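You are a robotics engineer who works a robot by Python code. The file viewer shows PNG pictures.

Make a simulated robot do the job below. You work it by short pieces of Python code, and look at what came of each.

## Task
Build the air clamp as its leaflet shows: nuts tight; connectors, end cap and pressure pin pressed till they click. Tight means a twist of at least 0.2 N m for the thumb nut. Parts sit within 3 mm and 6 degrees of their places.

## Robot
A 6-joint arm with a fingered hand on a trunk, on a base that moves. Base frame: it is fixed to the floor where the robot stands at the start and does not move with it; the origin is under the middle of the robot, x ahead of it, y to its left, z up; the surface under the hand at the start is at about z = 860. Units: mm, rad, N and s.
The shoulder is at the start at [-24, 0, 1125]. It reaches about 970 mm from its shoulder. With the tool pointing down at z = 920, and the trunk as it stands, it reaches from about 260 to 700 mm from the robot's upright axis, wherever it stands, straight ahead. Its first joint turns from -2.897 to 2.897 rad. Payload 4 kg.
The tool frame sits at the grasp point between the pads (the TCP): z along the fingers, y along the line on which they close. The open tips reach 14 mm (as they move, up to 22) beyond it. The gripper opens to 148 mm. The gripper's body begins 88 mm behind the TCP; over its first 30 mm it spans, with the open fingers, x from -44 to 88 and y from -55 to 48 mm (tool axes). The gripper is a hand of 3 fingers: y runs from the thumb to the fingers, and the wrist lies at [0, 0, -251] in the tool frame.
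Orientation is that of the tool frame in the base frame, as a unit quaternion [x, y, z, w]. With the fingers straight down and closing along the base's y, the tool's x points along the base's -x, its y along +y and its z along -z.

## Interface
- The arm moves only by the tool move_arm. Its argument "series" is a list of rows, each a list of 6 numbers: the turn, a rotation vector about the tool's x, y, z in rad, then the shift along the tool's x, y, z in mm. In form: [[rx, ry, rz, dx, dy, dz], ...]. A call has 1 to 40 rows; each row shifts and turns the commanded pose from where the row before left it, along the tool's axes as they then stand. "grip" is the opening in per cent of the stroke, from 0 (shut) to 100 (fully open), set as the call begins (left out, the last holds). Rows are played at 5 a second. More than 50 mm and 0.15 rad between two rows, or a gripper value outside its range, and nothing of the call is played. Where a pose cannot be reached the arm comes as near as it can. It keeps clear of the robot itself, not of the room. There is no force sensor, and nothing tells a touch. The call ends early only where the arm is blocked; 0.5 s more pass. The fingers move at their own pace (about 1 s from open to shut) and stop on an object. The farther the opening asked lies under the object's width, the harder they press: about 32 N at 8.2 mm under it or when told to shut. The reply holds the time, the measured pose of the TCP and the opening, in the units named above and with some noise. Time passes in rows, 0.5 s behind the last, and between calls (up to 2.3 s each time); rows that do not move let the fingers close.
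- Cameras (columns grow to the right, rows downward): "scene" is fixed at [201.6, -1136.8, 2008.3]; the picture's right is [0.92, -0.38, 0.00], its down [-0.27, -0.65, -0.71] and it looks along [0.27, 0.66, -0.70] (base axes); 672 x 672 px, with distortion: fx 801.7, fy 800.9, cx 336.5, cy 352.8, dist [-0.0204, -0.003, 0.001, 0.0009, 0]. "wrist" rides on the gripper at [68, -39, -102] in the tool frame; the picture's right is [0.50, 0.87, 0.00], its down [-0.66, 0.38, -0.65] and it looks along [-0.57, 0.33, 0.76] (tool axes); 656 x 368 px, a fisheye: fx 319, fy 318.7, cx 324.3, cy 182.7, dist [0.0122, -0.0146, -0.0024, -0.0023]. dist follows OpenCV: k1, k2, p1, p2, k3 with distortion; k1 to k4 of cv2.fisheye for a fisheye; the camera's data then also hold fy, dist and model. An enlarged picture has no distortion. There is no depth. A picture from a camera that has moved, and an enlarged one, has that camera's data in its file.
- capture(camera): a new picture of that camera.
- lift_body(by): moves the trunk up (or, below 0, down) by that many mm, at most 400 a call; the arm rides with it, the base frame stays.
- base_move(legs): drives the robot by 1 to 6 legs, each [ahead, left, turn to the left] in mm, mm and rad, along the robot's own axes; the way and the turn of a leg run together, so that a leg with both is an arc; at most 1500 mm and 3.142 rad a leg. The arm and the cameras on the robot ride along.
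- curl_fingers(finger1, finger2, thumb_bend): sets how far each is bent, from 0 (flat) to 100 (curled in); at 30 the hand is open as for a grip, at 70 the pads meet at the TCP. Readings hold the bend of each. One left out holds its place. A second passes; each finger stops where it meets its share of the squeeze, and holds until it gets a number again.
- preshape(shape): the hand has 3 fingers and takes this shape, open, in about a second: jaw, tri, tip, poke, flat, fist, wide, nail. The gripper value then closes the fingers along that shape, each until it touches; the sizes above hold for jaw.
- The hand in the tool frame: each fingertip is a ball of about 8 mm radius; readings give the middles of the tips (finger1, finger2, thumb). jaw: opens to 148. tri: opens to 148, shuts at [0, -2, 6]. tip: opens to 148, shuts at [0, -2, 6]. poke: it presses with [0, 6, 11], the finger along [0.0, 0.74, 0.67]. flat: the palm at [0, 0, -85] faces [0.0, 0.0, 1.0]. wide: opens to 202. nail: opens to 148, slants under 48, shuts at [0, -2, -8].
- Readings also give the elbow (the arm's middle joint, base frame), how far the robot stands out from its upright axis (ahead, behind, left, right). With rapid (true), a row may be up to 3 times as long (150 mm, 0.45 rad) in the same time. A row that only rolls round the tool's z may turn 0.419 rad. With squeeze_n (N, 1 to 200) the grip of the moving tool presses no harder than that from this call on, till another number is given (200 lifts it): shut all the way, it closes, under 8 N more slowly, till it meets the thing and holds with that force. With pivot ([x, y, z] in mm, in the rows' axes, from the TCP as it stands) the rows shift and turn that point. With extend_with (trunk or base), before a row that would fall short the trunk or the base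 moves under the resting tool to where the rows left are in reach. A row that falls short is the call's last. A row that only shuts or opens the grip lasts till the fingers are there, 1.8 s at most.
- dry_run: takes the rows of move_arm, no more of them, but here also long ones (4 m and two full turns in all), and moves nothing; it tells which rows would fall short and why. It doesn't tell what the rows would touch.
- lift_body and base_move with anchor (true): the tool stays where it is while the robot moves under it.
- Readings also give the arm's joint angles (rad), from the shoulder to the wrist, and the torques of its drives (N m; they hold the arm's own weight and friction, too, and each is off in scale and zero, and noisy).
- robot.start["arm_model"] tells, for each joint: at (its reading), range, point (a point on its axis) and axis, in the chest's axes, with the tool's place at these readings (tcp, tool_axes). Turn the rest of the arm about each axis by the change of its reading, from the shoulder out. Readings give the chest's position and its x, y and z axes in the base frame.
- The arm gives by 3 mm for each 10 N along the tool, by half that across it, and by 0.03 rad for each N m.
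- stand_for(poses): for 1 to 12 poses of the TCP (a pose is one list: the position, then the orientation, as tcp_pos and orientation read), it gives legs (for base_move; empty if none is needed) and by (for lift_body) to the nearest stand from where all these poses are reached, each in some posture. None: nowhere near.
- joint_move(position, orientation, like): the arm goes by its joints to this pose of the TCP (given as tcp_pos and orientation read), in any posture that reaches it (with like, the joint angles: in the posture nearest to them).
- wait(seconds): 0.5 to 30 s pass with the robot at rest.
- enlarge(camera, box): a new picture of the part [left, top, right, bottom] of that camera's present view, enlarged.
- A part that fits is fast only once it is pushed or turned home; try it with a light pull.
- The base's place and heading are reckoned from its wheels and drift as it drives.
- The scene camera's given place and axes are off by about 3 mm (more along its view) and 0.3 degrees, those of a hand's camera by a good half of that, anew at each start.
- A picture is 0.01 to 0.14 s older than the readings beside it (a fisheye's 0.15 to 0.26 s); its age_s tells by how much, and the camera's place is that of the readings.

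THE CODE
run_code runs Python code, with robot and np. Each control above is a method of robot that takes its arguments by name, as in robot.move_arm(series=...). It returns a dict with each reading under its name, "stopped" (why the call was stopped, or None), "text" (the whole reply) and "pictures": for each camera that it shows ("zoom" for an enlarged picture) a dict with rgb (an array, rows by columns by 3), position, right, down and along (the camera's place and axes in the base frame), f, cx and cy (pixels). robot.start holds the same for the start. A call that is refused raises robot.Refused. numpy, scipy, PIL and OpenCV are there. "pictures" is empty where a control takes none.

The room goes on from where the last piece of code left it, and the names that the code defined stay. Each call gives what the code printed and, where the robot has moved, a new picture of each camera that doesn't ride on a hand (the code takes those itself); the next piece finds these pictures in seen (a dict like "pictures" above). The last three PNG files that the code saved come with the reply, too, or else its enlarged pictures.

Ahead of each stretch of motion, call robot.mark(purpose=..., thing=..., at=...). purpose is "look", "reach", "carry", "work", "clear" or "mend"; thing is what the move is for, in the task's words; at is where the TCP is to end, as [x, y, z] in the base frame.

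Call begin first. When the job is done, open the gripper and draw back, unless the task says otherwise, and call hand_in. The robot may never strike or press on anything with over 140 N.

Request:
begin()

```text
The code runs in /workdir/runs/start0.
time: 0.0
tcp_pos: [340.1, 62.7, 1187.8]
orientation: [0.0, 1.0, 0.0, 0.0]
width: 147.6
shape: jaw
bend: [30.0, 30.0, 30.0]
fingertips: [[70.9, 40.7, 5.7], [-71.2, 40.2, 6.7], [-0.2, -81.9, 5.9]]
joint angles: [-0.195, -0.159, 0.0, 1.888, -0.026, 1.281, -1.37]
joint torques: [-0.77, -9.28, 0.77, -7.24, -0.11, -0.16, -0.08]
elbow: [1.2, -3.6, 1499.5]
trunk travel left (down, up): [-275.0, 42.0]
robot x, y, heading: [0.2, 3.4, 0.0]
stands out: [422.0, 278.0, 358.0, 260.0]
chest position: [-54.8, 0.3, 1130.2]
chest axes: [[0.9912, 0.0, -0.1322], [0.0, 1.0, 0.0], [0.1322, 0.0, 0.9912]]
at 0 s; pictures: scene
```

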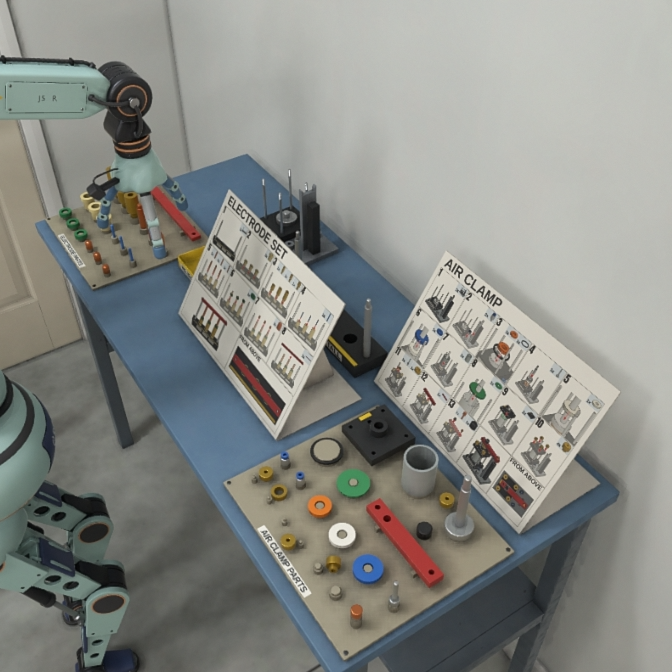

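```python
print(robot.start.keys())
for k,v in robot.start.items():
    if k not in ('pictures','text'): print(k,v)
from PIL import Image
def sv(p,name):
    Image.fromarray(p['rgb']).save(name)
r=robot.enlarge(camera='scene',box=[370,245,630,535])
p=r['pictures']['zoom']; print({k:(v if k!='rgb' else v.shape) for k,v in p.items()})
sv(p,'leaf.png')
r=robot.enlarge(camera='scene',box=[215,390,525,672])
sv(r['pictures']['zoom'],'parts.png')
r=robot.enlarge(camera='scene',box=[220,150,420,390])
sv(r['pictures']['zoom'],'fix.png')
```

```text
dict_keys(['stopped', 'text', 'time', 'tcp_pos', 'orientation', 'width', 'shape', 'bend', 'fingertips', 'joint angles', 'joint torques', 'elbow', 'trunk travel left (down, up)', 'robot x, y, heading', 'stands out', 'chest position', 'chest axes', 'pictures', 'arm_model'])
stopped None
time 0.0
tcp_pos [340.1, 62.7, 1187.8]
orientation [0.0, 1.0, 0.0, 0.0]
width 147.6
shape jaw
bend [30.0, 30.0, 30.0]
fingertips [[70.9, 40.7, 5.7], [-71.2, 40.2, 6.7], [-0.2, -81.9, 5.9]]
joint angles [-0.195, -0.159, 0.0, 1.888, -0.026, 1.281, -1.37]
joint torques [-0.77, -9.28, 0.77, -7.24, -0.11, -0.16, -0.08]
elbow [1.2, -3.6, 1499.5]
trunk travel left (down, up) [-275.0, 42.0]
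robot x, y, heading [0.2, 3.4, 0.0]
stands out [422.0, 278.0, 358.0, 260.0]
chest position [-54.8, 0.3, 1130.2]
chest axes [[0.9912, 0.0, -0.1322], [0.0, 1.0, 0.0], [0.1322, 0.0, 0.9912]]
arm_model {'at': [-0.19548, -0.15848, 0.0, 1.88827, -0.02688, 1.28142, -1.36921], 'range': [[-2.86234, 2.86234], [-1.46608, 2.05949], [0.0, 0.0], [0.03491, 2.56563], [-2.86234, 2.86234], [-2.00713, 2.00713], [-3.00197, 3.00197]], 'point': [[30.0, 0.0, -167.5], [30.0, 0.0, 0.0], [12.6, -3.4, 110.9], [8.8, -4.2, 375.7], [121.9, 18.2, 395.7], [349.5, 63.3, 358.5], [358.8, 63.3, 289.2]], 'axis': [[0.0, 0.0, -1.0], [-0.1943, 0.9809, 0.0], [0.0, 0.0, 0.0], [-0.1943, 0.9809, 0.0], [0.9686, 0.1918, -0.1583], [-0.1984, 0.9798, -0.0266], [0.1326, -0.0001, -0.9912]], 'slides': [False, False, False, False, False, False, False], 'tcp': [382.7, 63.3, 110.1], 'tool_axes': [[-0.9912, 0.0001, -0.1326], [0.0001, 1.0, -0.0001], [0.1326, -0.0001, -0.9912]]}
{'position': array([  201.6, -1136.8,  2008.3]), 'right': array([ 0.9237, -0.3832,  0.    ]), 'down': array([-0.2694, -0.6493, -0.7112]), 'along': array([ 0.2725,  0.6569, -0.703 ]), 'f': 1850.6, 'cx': -42.3, 'cy': 250.0, 'age_s': 0.06, 'rgb': (672, 672, 3)}
at 0 s; pictures: leaf.png, parts.png, fix.png
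```

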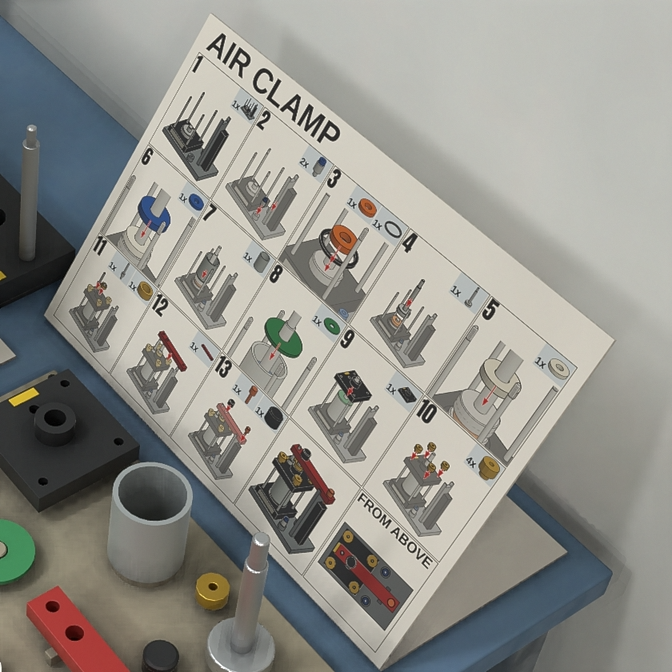

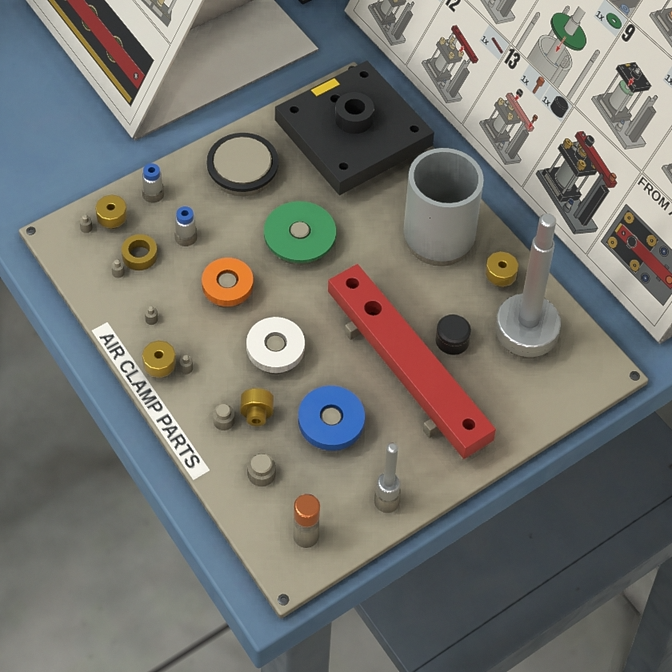

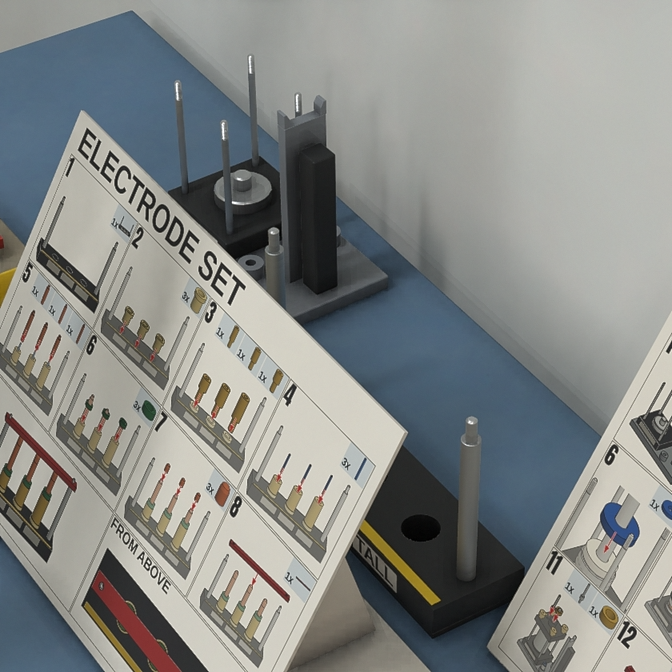

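```python
import cv2
def zoom(box,cam='scene'):
    return robot.enlarge(camera=cam,box=[int(b) for b in box])['pictures']['zoom']
def ray(p,u,v):
    d=p['along']+p['right']*(u-p['cx'])/p['f']+p['down']*(v-p['cy'])/p['f']
    return d/np.linalg.norm(d)
def proj(p,X):
    d=np.asarray(X,float)-p['position']
    z=d@p['along']
    return np.stack([p['cx']+p['f']*(d@p['right'])/z,p['cy']+p['f']*(d@p['down'])/z],-1)
def onz(p,u,v,z):
    d=ray(p,u,v); return p['position']+d*(z-p['position'][2])/d[2]
pl=zoom([370,245,630,535])
cs=[(211,13),(615,342),(383,668),(44,317)]
for c in cs: print(onz(pl,*c,860))
dirs=np.array([ray(pl,*c) for c in cs])
# homography: leaflet (s,t) -> normalised camera coordinates
nc=np.array([[(c[0]-pl['cx'])/pl['f'],(c[1]-pl['cy'])/pl['f']] for c in cs],np.float32)
W,H=2400,1900
Hm=cv2.getPerspectiveTransform(np.array([[0,0],[W,0],[W,H],[0,H]],np.float32),nc)
out=np.zeros((H,W,3),np.float32);wt=np.zeros((H,W),np.float32)
for x in range(365,630,75):
  for y in range(240,535,75):
    p=zoom([x,y,x+100,y+100])
    K=np.array([[p['f'],0,p['cx']],[0,p['f'],p['cy']],[0,0,1]])
    M=K@Hm
    im=cv2.warpPerspective(p['rgb'],M,(W,H),flags=cv2.INTER_CUBIC|cv2.WARP_INVERSE_MAP)
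    m=np.zeros(p['rgb'].shape[:2],np.float32);m[8:-8,8:-8]=1
    m=cv2.warpPerspective(m,M,(W,H),flags=cv2.INTER_LINEAR|cv2.WARP_INVERSE_MAP)
    out+=im*m[...,None];wt+=m
out=(out/np.maximum(wt,1e-3)[...,None]).clip(0,255).astype(np.uint8)
LEAF=out
Image.fromarray(out[150:800]).save('l1.png')
Image.fromarray(out[720:1340]).save('l2.png')
Image.fromarray(out[1270:]).save('l3.png')
```

```text
[1014.95941176  153.52569461  860.        ]
[1114.80268556 -377.05573986  860.        ]
[ 765.26189952 -575.47466418  860.        ]
[ 683.48810008 -166.91212777  860.        ]
Traceback (most recent call last):
  File "code2", line 25, in <module>
    p=zoom([x,y,x+100,y+100])
  File "code2", line 4, in zoom
    return robot.enlarge(camera=cam,box=[int(b) for b in box])['pictures']['zoom']
           ~~~~~~~~~~~~~^^^^^^^^^^^^^^^^^^^^^^^^^^^^^^^^^^^^^^
Refused: 690 is not a number from 0 to 672
at 0 s; pictures: 015_zoom.png, 016_zoom.png, 017_zoom.png
```

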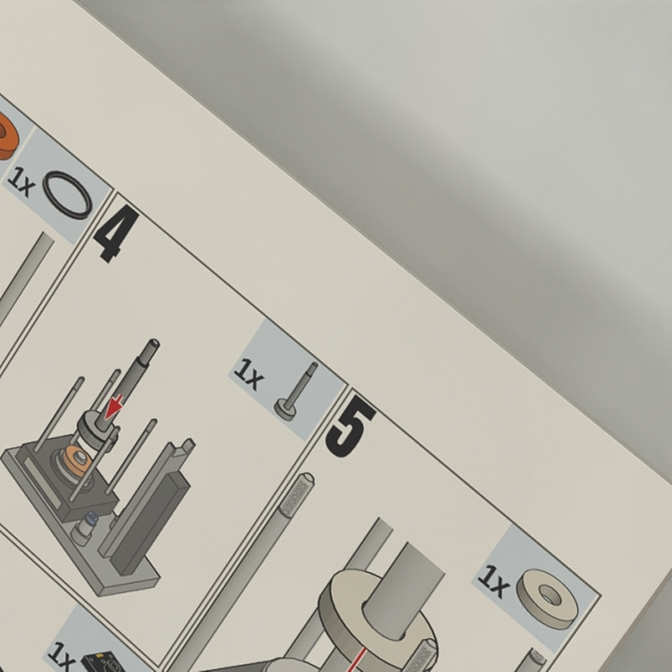

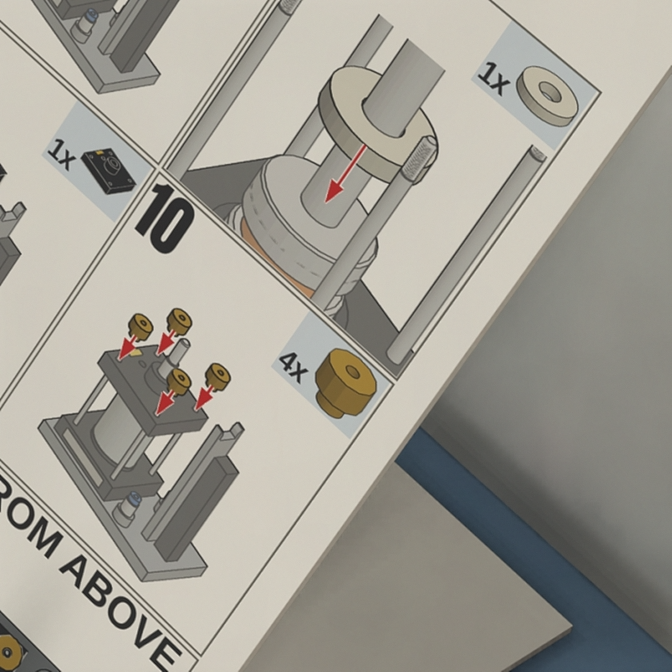

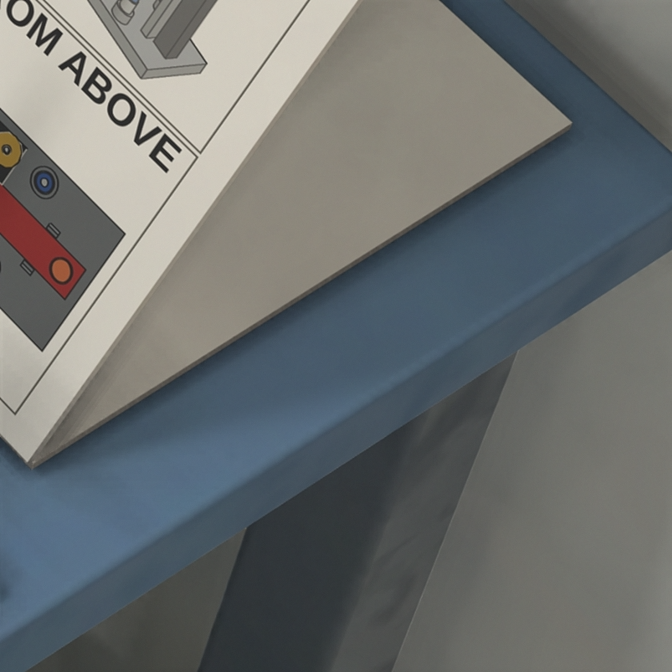

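```python
out=np.zeros((H,W,3),np.float32);wt=np.zeros((H,W),np.float32)
for x in [365,440,515,565]:
  for y in range(240,535,75):
    p=zoom([x,y,x+100,y+100])
    K=np.array([[p['f'],0,p['cx']],[0,p['f'],p['cy']],[0,0,1]])
    M=K@Hm
    im=cv2.warpPerspective(p['rgb'],M,(W,H),flags=cv2.INTER_CUBIC|cv2.WARP_INVERSE_MAP)
    m=np.zeros(p['rgb'].shape[:2],np.float32);m[8:-8,8:-8]=1
    m=cv2.warpPerspective(m,M,(W,H),flags=cv2.INTER_LINEAR|cv2.WARP_INVERSE_MAP)
    out+=im*m[...,None];wt+=m
out=(out/np.maximum(wt,1e-3)[...,None]).clip(0,255).astype(np.uint8)
LEAF=out
Image.fromarray(out[150:800]).save('l1.png')
Image.fromarray(out[720:1340]).save('l2.png')
Image.fromarray(out[1270:]).save('l3.png')
```

```text
at 0 s; pictures: none, as the robot has not moved
```

View /workdir/runs/start0/l1.png

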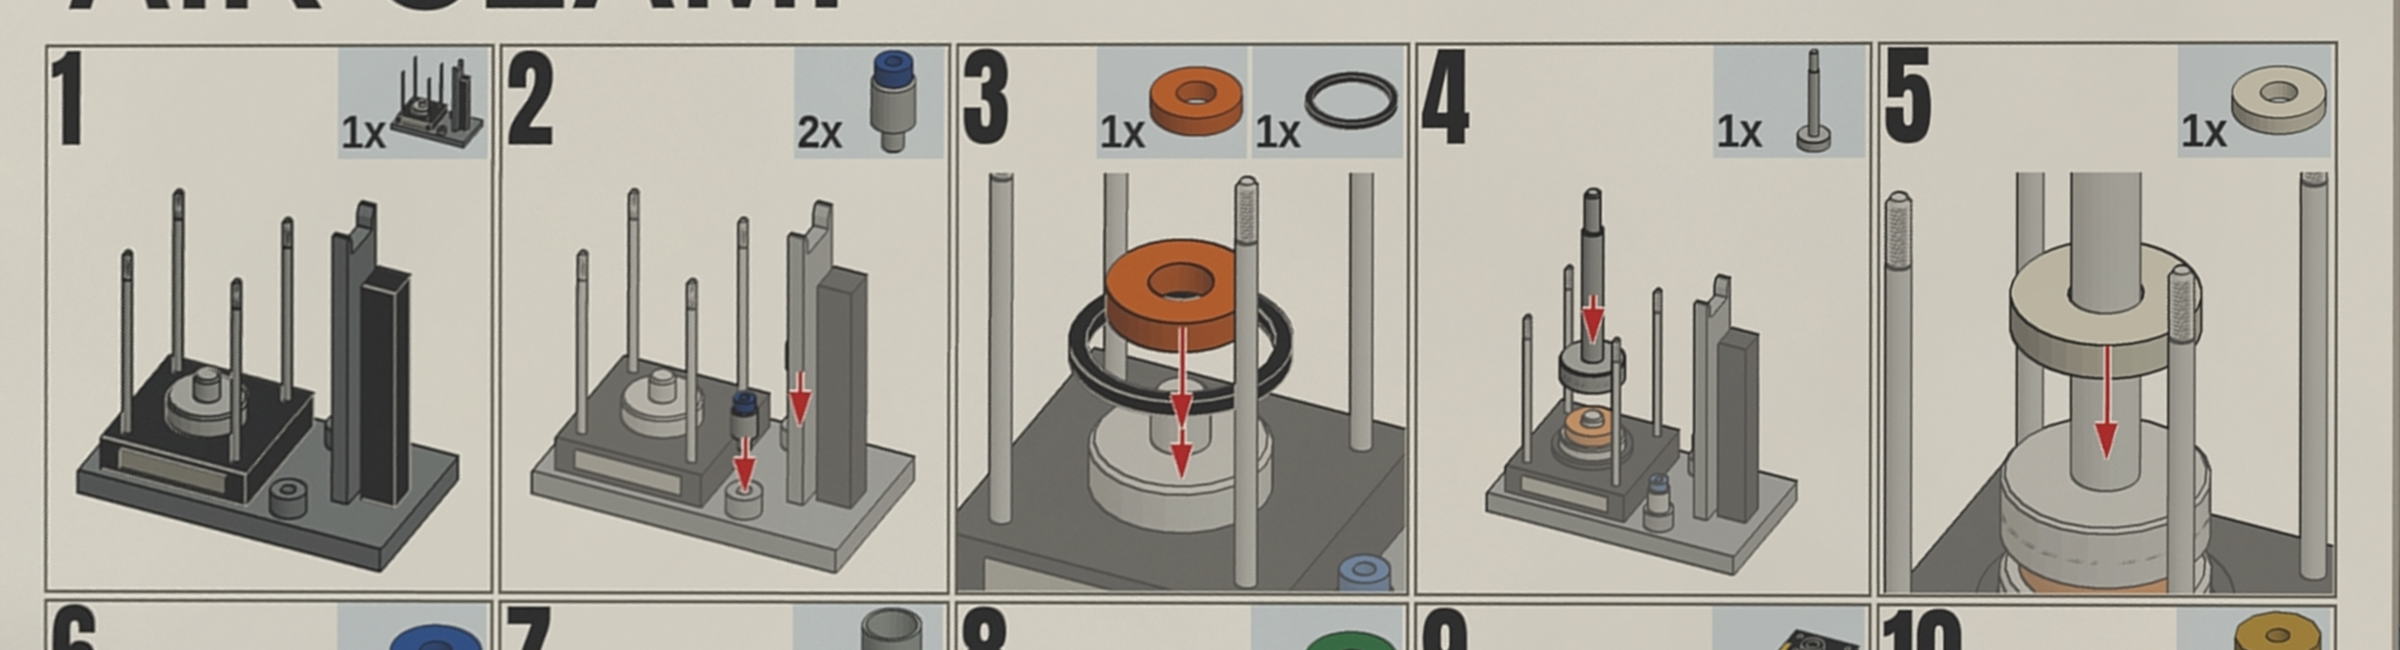

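View /workdir/runs/start0/l2.png

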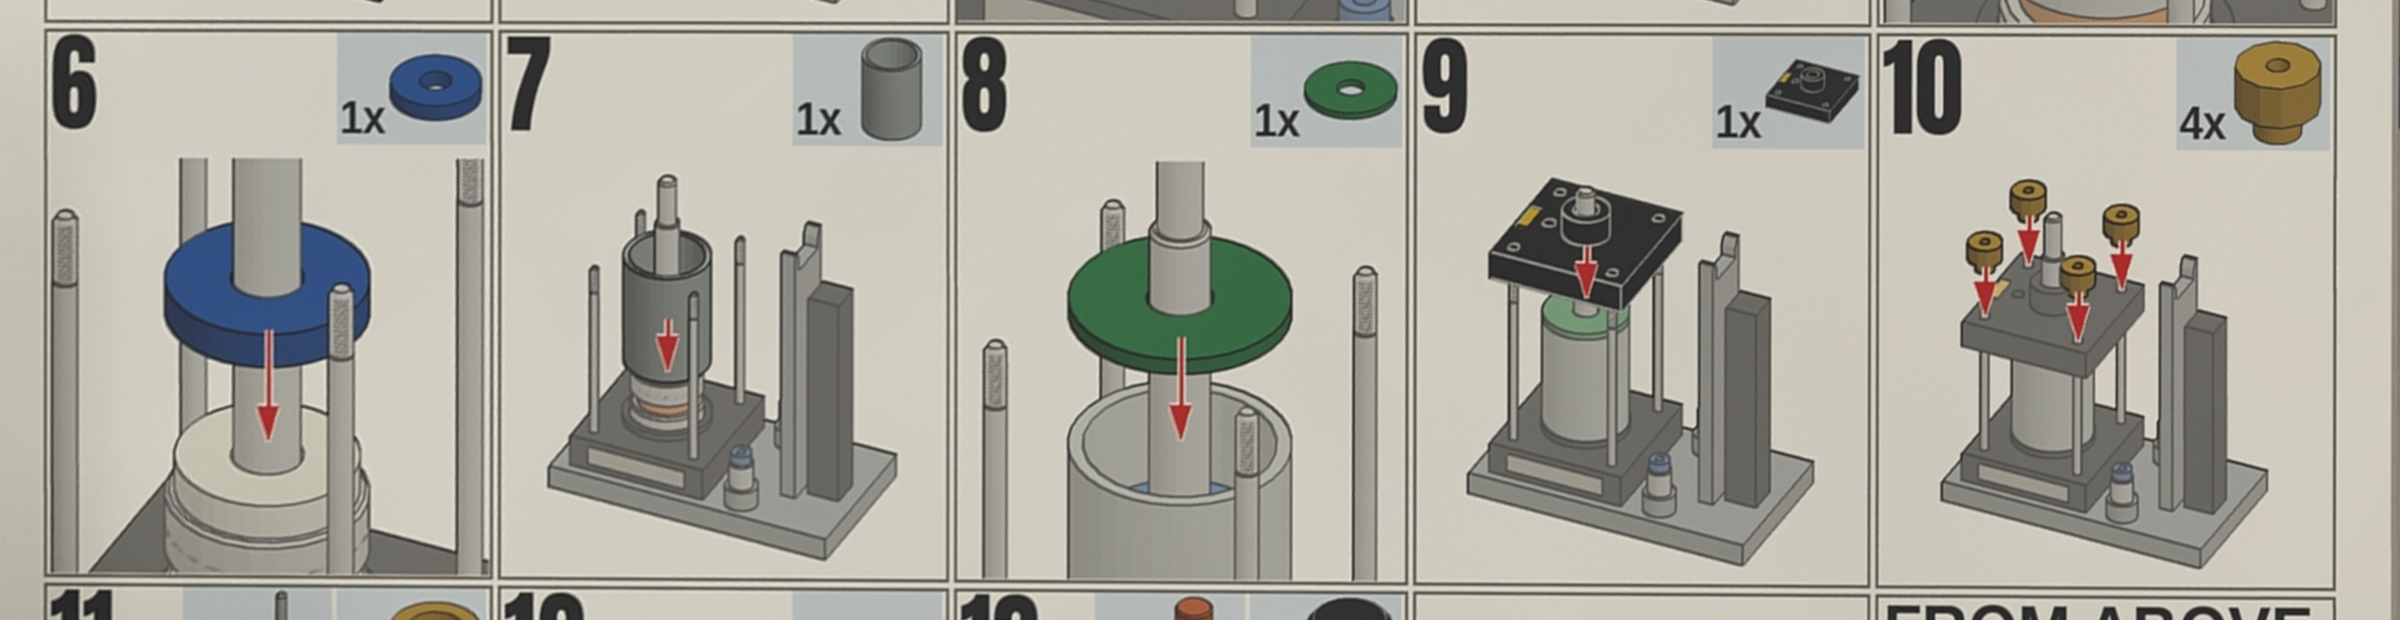

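View /workdir/runs/start0/l3.png

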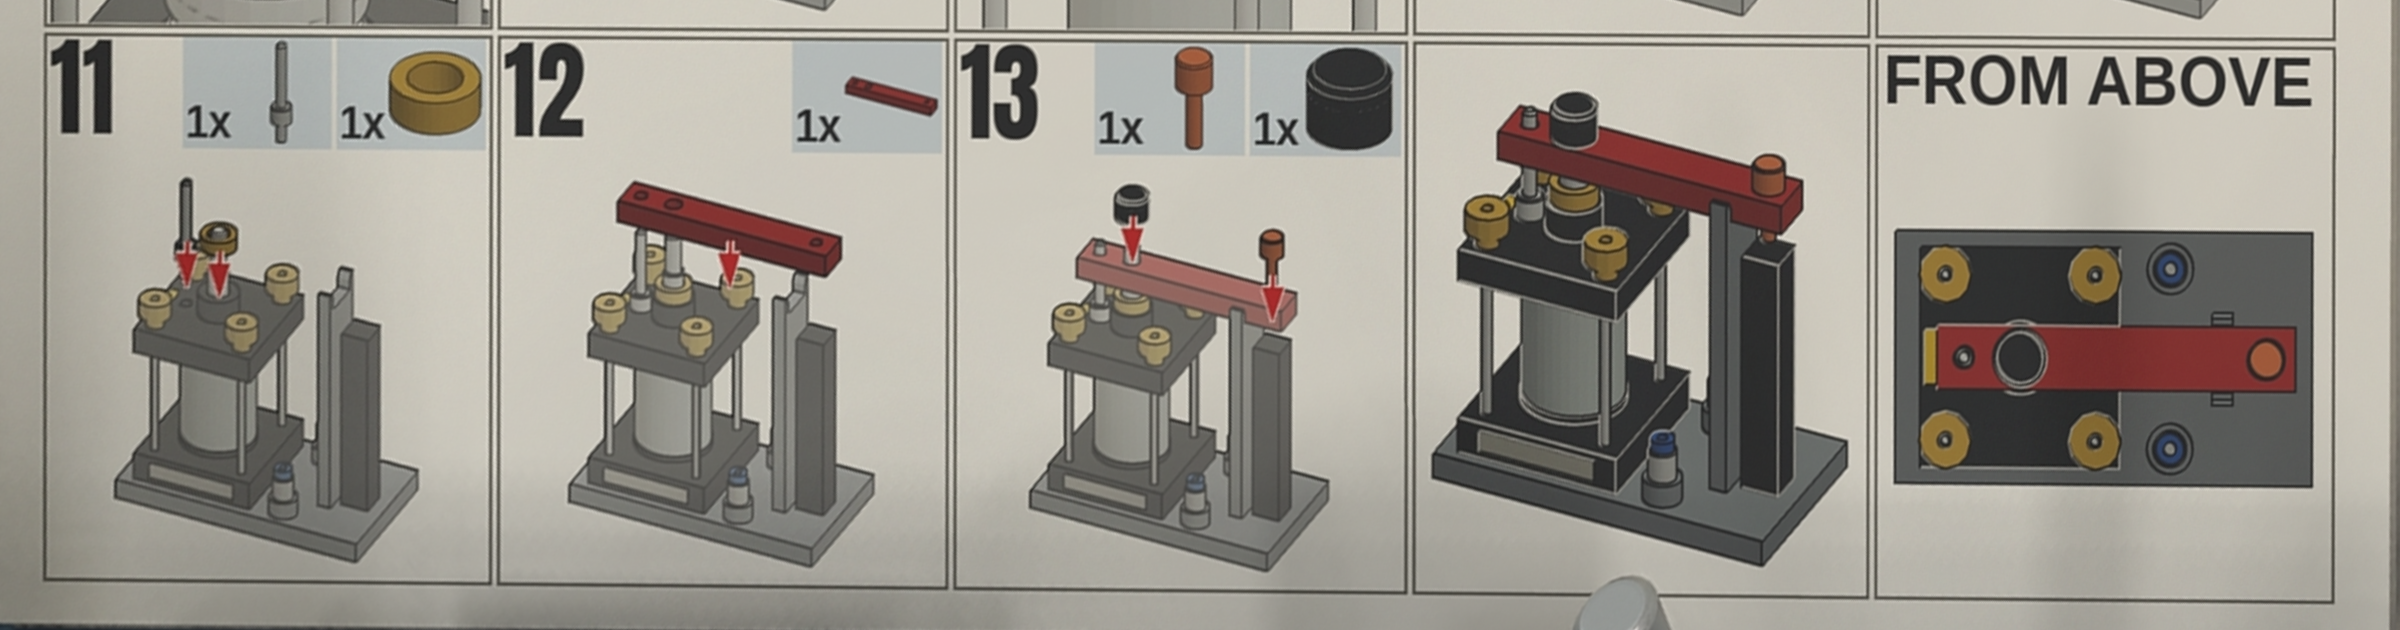

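```python
def mosaic(box,scale=6,tile=100,step=85):
    # virtual undistorted scene camera at given magnification
    p0=zoom(box); 
    f=801.7*scale
    # extents in normalised coords
    h0,w0=p0['rgb'].shape[:2]
    x0,x1=(0-p0['cx'])/p0['f'],(w0-p0['cx'])/p0['f']
    y0,y1=(0-p0['cy'])/p0['f'],(h0-p0['cy'])/p0['f']
    W=int((x1-x0)*f);H=int((y1-y0)*f)
    cx,cy=-x0*f,-y0*f
    Ki=np.linalg.inv(np.array([[f,0,cx],[0,f,cy],[0,0,1]]))
    out=np.zeros((H,W,3),np.float32);wt=np.zeros((H,W),np.float32)
    for x in range(box[0]-10,box[2],step):
      for y in range(box[1]-10,box[3],step):
        xx=min(max(x,0),672-tile);yy=min(max(y,0),672-tile)
        p=zoom([xx,yy,xx+tile,yy+tile])
        M=np.array([[p['f'],0,p['cx']],[0,p['f'],p['cy']],[0,0,1]])@Ki
        im=cv2.warpPerspective(p['rgb'],M,(W,H),flags=cv2.INTER_CUBIC|cv2.WARP_INVERSE_MAP)
        m=np.zeros(p['rgb'].shape[:2],np.float32);m[4:-4,4:-4]=1
        m=cv2.warpPerspective(m,M,(W,H),flags=cv2.INTER_LINEAR|cv2.WARP_INVERSE_MAP)
        out+=im*m[...,None];wt+=m
    q=dict(p0);q.update(rgb=(out/np.maximum(wt,1e-3)[...,None]).clip(0,255).astype(np.uint8),f=f,cx=cx,cy=cy)
    return q
PM=mosaic([215,395,525,665])
print(PM['rgb'].shape,PM['cx'],PM['cy'])
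sv(PM,'pm.png')
FM=mosaic([230,155,360,275])
print(FM['rgb'].shape,FM['cx'],FM['cy'])
sv(FM,'fm.png')
```

```text
(1866, 1866, 3) 731.9990301350884 -133.84807758919297
(781, 781, 3) 640.8869062590694 1220.0001789687533
at 0 s; pictures: pm.png, fm.png
```

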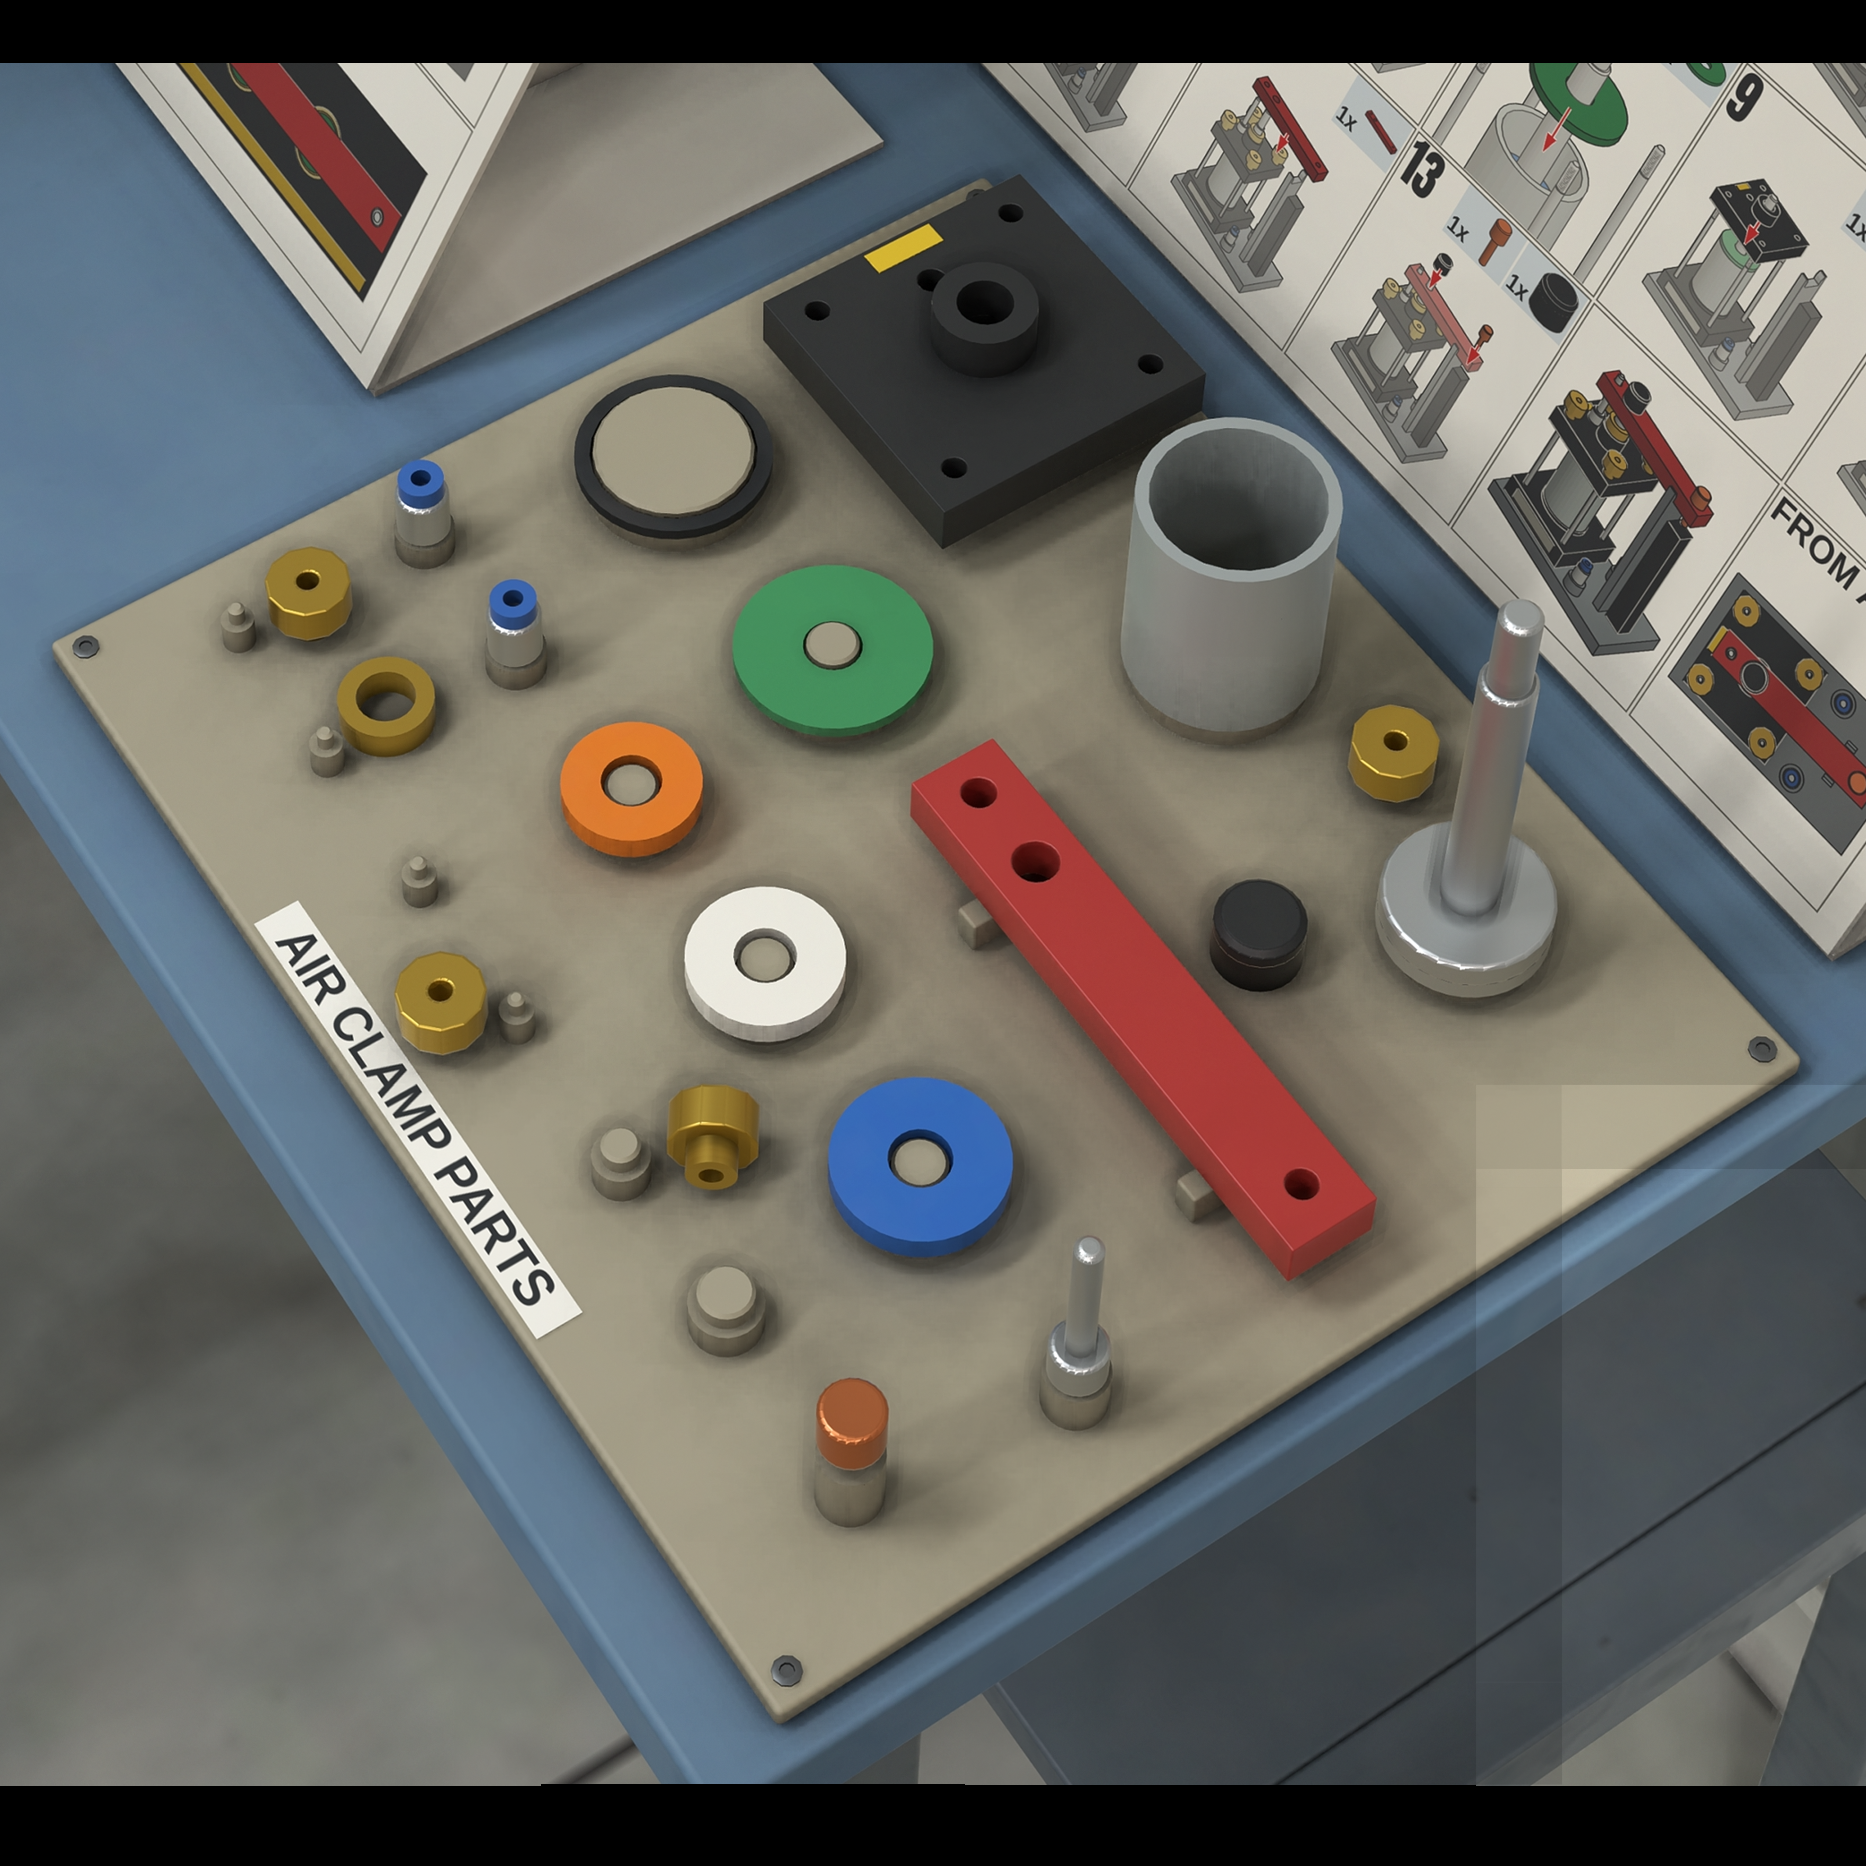

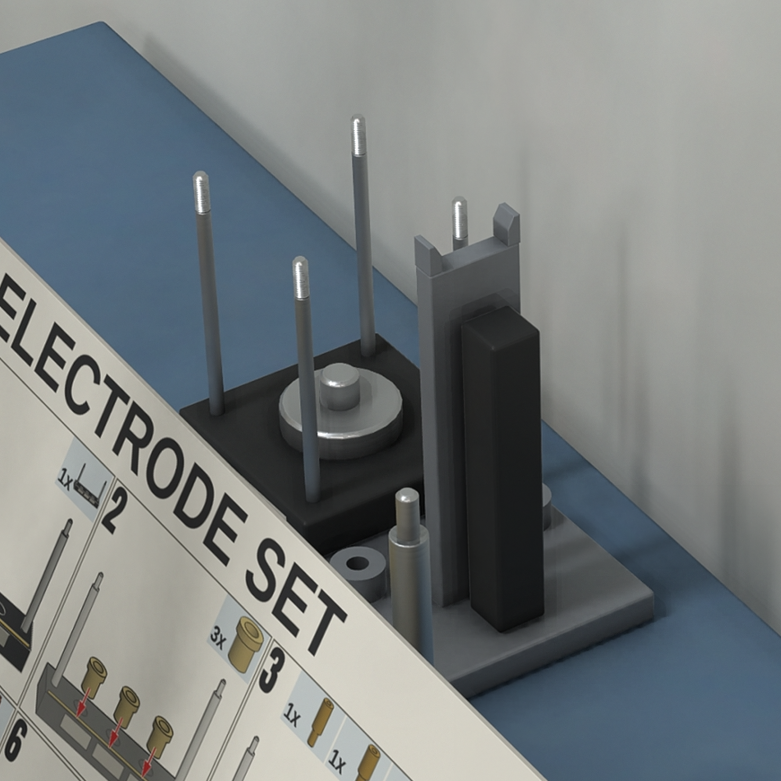

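View /workdir/runs/start0/pm.png

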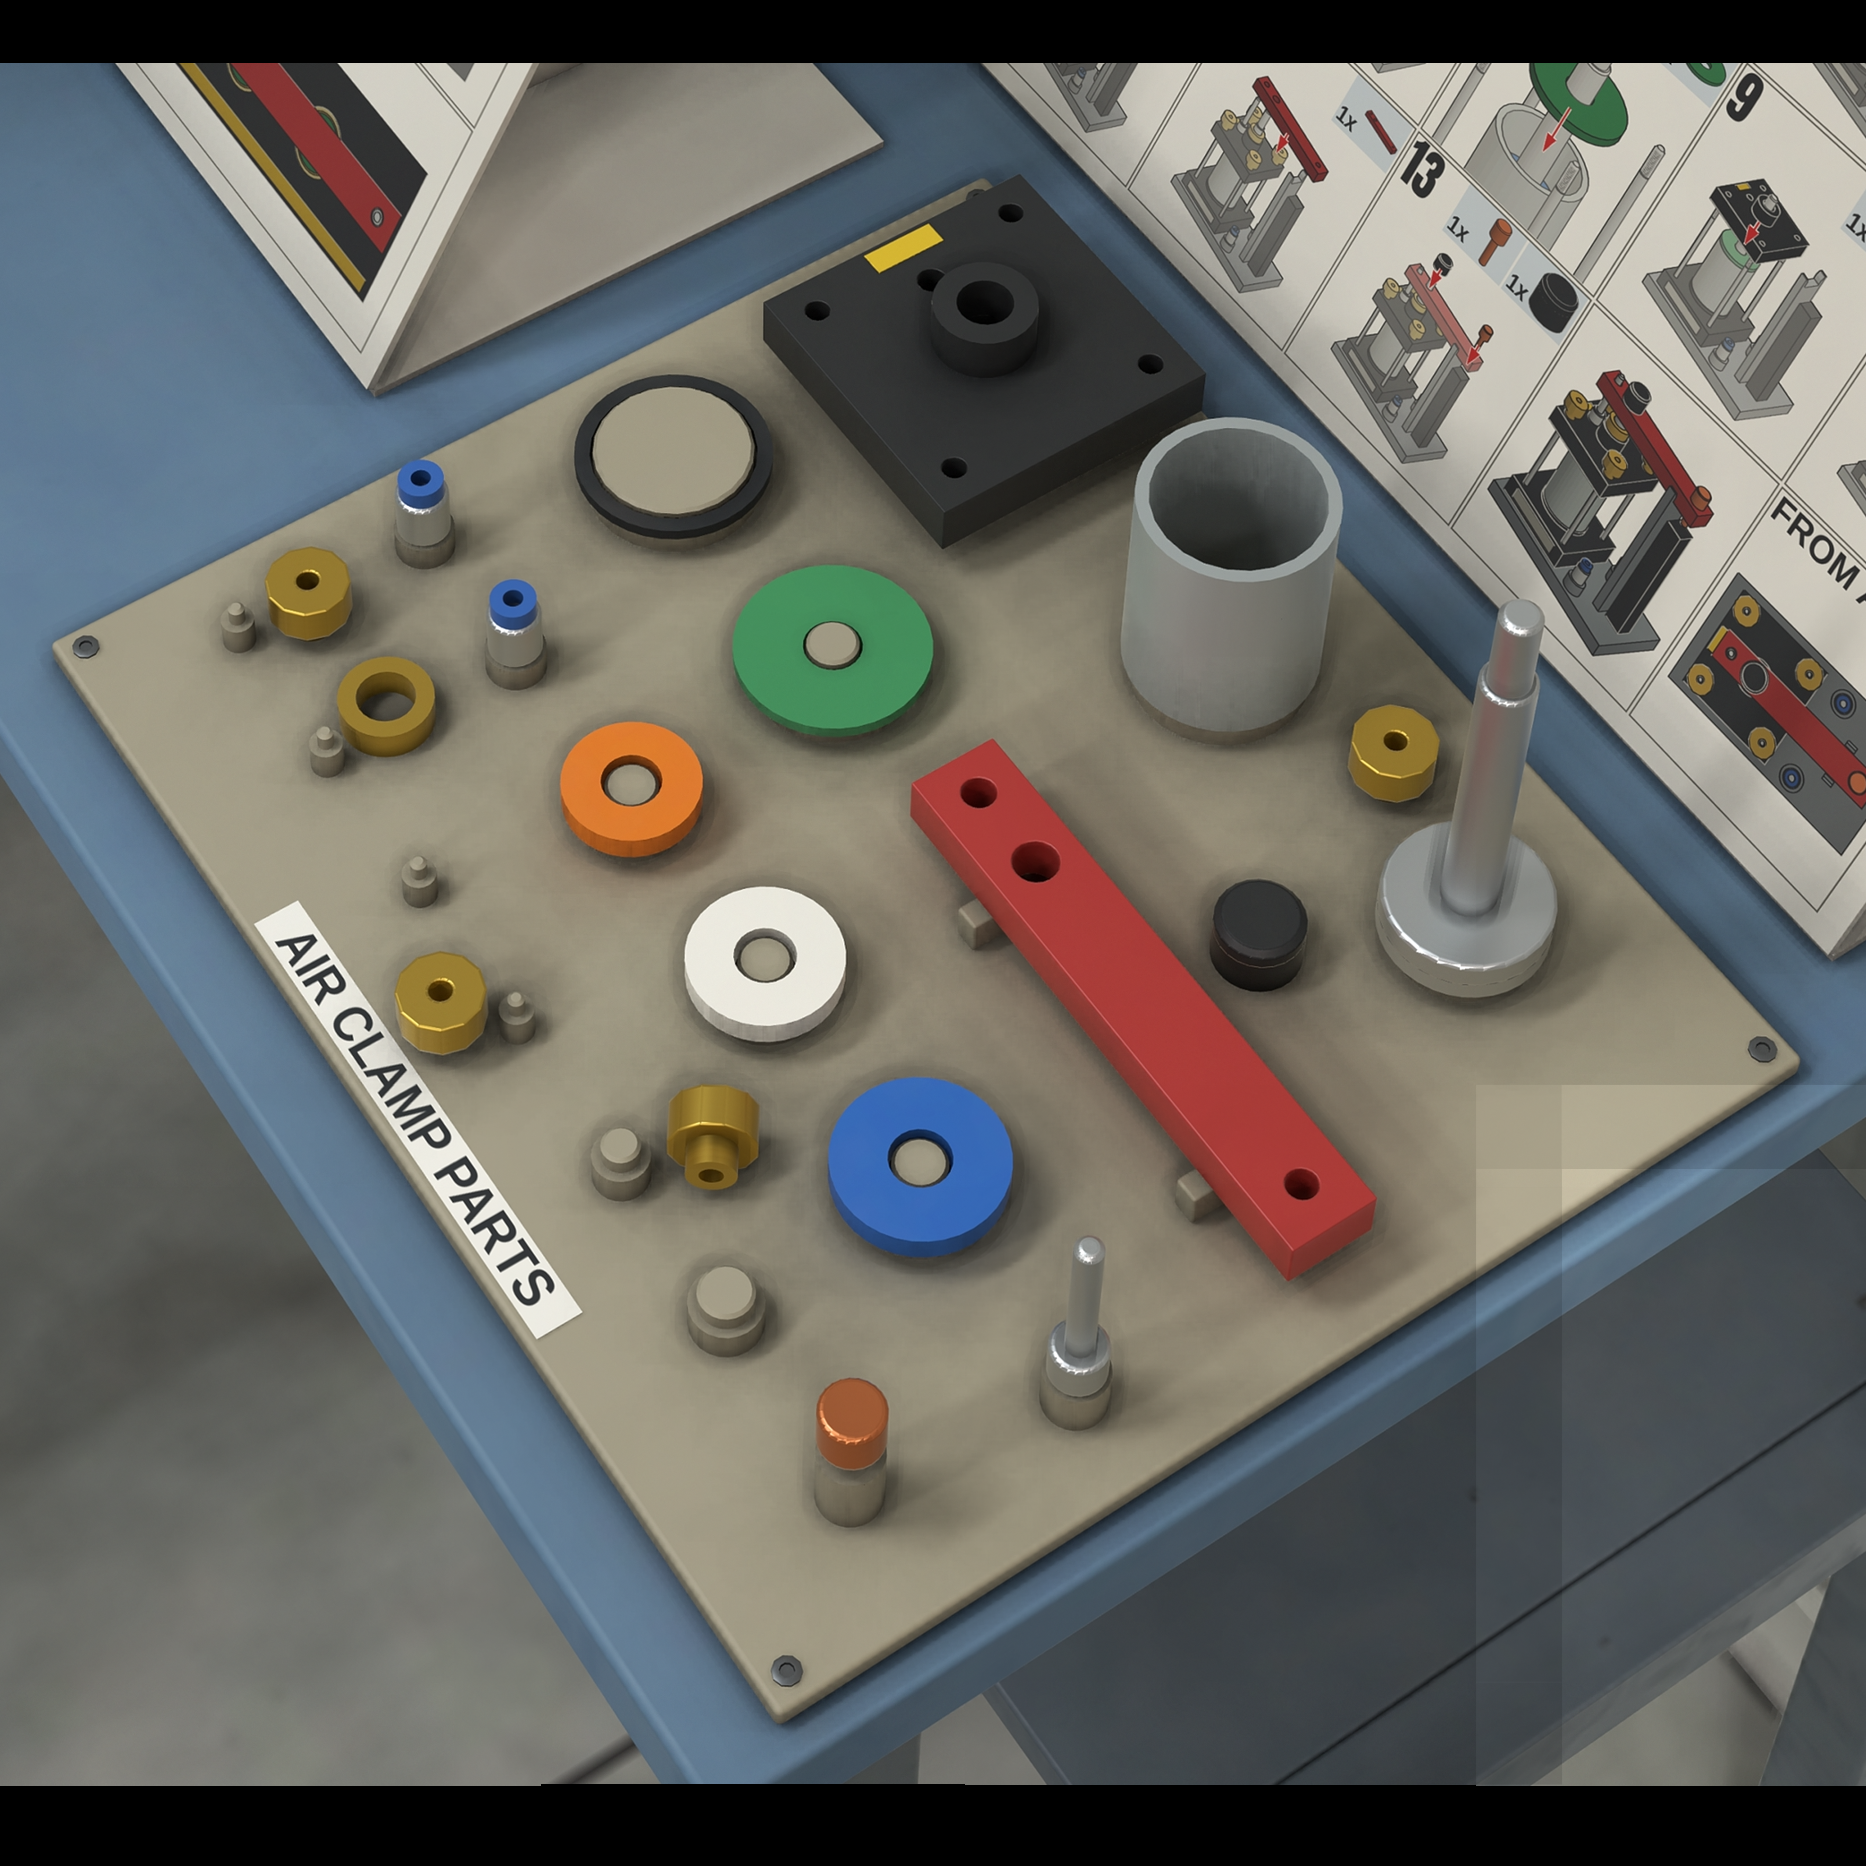

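View /workdir/runs/start0/fm.png

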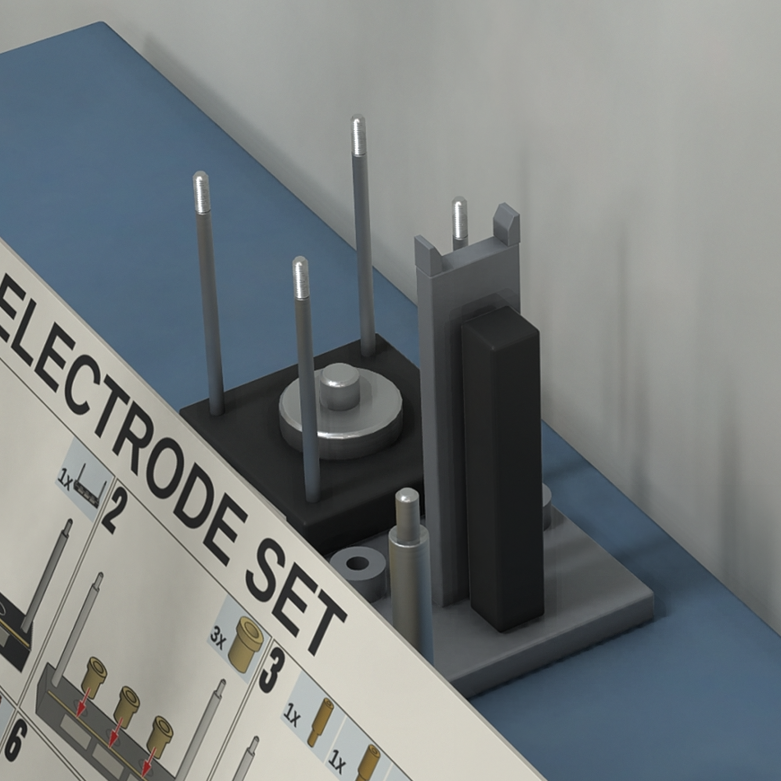

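```python
np.set_printoptions(precision=1,suppress=True,linewidth=150)
S0=zoom([0,0,672,672]); sv(S0,'s0.png')
print({k:v for k,v in S0.items() if k!='rgb'})
for n,uv in dict(tab_far_left=(37,226),tab_far_right=(247,154),tab_near_right=(619,492),tab_near_left=(336,672),
   eleaf_bl=(178,316),eleaf_br=(278,438),eleaf_foot=(361,399),aleaf_bl=(375,382),aleaf_br=(521,535),aleaf_foot=(600,483)).items():
    print(n,onz(S0,*uv,860))
for n,uv in dict(b1=(52,647),b2=(985,180),b3=(1800,1062),b4=(780,1720)).items(): print(n,onz(PM,*uv,865))
for n,uv in dict(basecorner=(654,619),basefront=(466,700)).items(): print(n,onz(FM,*uv,860))
for n,uv in dict(r1=(217,413),r2=(368,354),r3=(312,499)).items(): print(n,onz(FM,*uv,895))
r=robot.capture(camera='wrist'); w=r['pictures']['wrist']; print({k:v for k,v in w.items() if k!='rgb'}); sv(w,'w.png')
```

```text
{'position': array([  201.6, -1136.8,  2008.3]), 'right': array([ 0.9, -0.4,  0. ]), 'down': array([-0.3, -0.6, -0.7]), 'along': array([ 0.3,  0.7, -0.7]), 'f': 794.0, 'cx': 336.9, 'cy': 353.4, 'age_s': 0.06}
tab_far_left [136.9 629.5 860. ]
tab_far_right [717.4 753.7 860. ]
tab_near_right [ 970.2 -571.2  860. ]
tab_near_left [ 391.4 -675.8  860. ]
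eleaf_bl [373.7 173.9 860. ]
eleaf_br [ 460.  -228.3  860. ]
eleaf_foot [ 641.7 -198.2  860. ]
aleaf_bl [ 685.6 -167.4  860. ]
aleaf_br [ 765.4 -580.3  860. ]
aleaf_foot [ 951.1 -542.5  860. ]
b1 [ 338.8 -290.7  865. ]
b2 [ 664.6 -230.   865. ]
b3 [ 735.2 -603.5  865. ]
b4 [ 409.8 -665.4  865. ]
basecorner [778.8 241.2 860. ]
basefront [693.2 222.2 860. ]
r1 [652.3 388.3 895. ]
r2 [721.7 403.6 895. ]
r3 [667.8 320.  895. ]
{'position': array([ 271.4,   23.3, 1290.3]), 'right': array([-0.5,  0.9, -0. ]), 'down': array([0.7, 0.4, 0.7]), 'along': array([ 0.6,  0.3, -0.8]), 'f': 319.0, 'cx': 324.3, 'cy': 182.7, 'fy': 318.7, 'dist': array([ 0., -0., -0., -0.]), 'model': 'fisheye', 'age_s': 0.233}
at 0 s; pictures: s0.png, w.png
```

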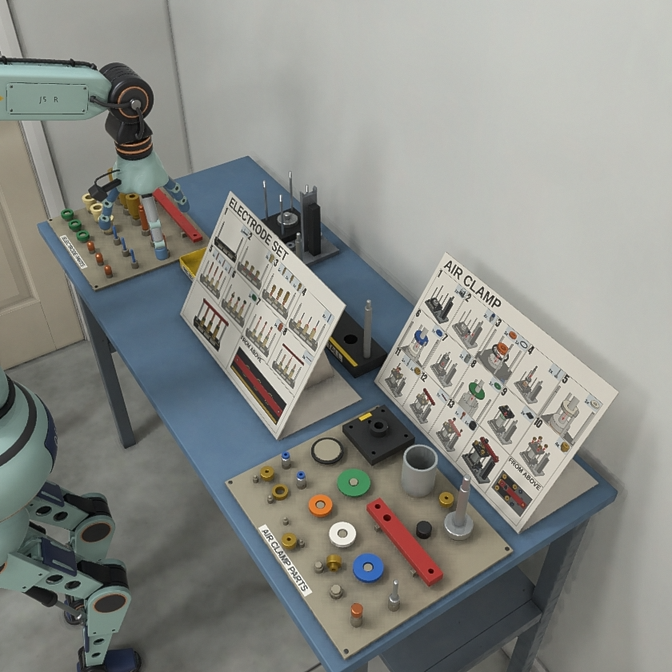

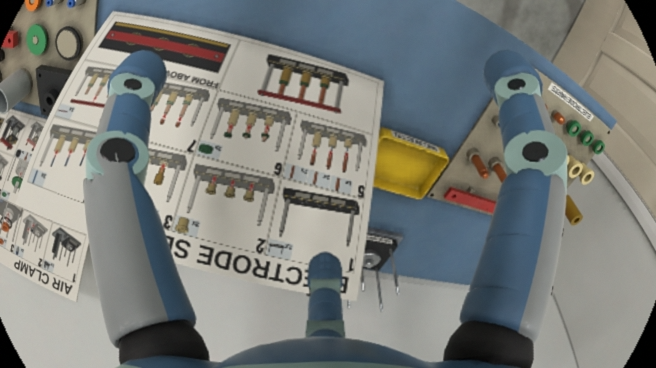

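```python
Q=[0,1,0,0]
def sf(ps):
    r=robot.stand_for(poses=[list(map(float,p))+Q for p in ps]); return r['text']
print(sf([[695,362,900],[695,362,1150],[740,290,900]]))
print(sf([[680,-540,900],[620,-280,900],[370,-300,880],[450,-620,880]]))
print(sf([[695,362,900],[695,362,1100],[680,-540,900],[450,-620,880]]))
print(sf([[695,362,900],[695,362,1100],[400,-310,900]]))
for b in ([0,330,170,672],[0,30,220,290]):
    sv(zoom(b),'z%d.png'%b[1])
```

```text
legs: [[300.0, 150.0, 0.0], [0.0, 0.0, 0.524]]
by: -200.0
legs: [[150.0, -450.0, 0.0]]
by: 0.0
legs: None
by: None
legs: [[225.0, 75.0, 0.0]]
by: -100.0
at 0 s; pictures: scene, z330.png, z30.png
```

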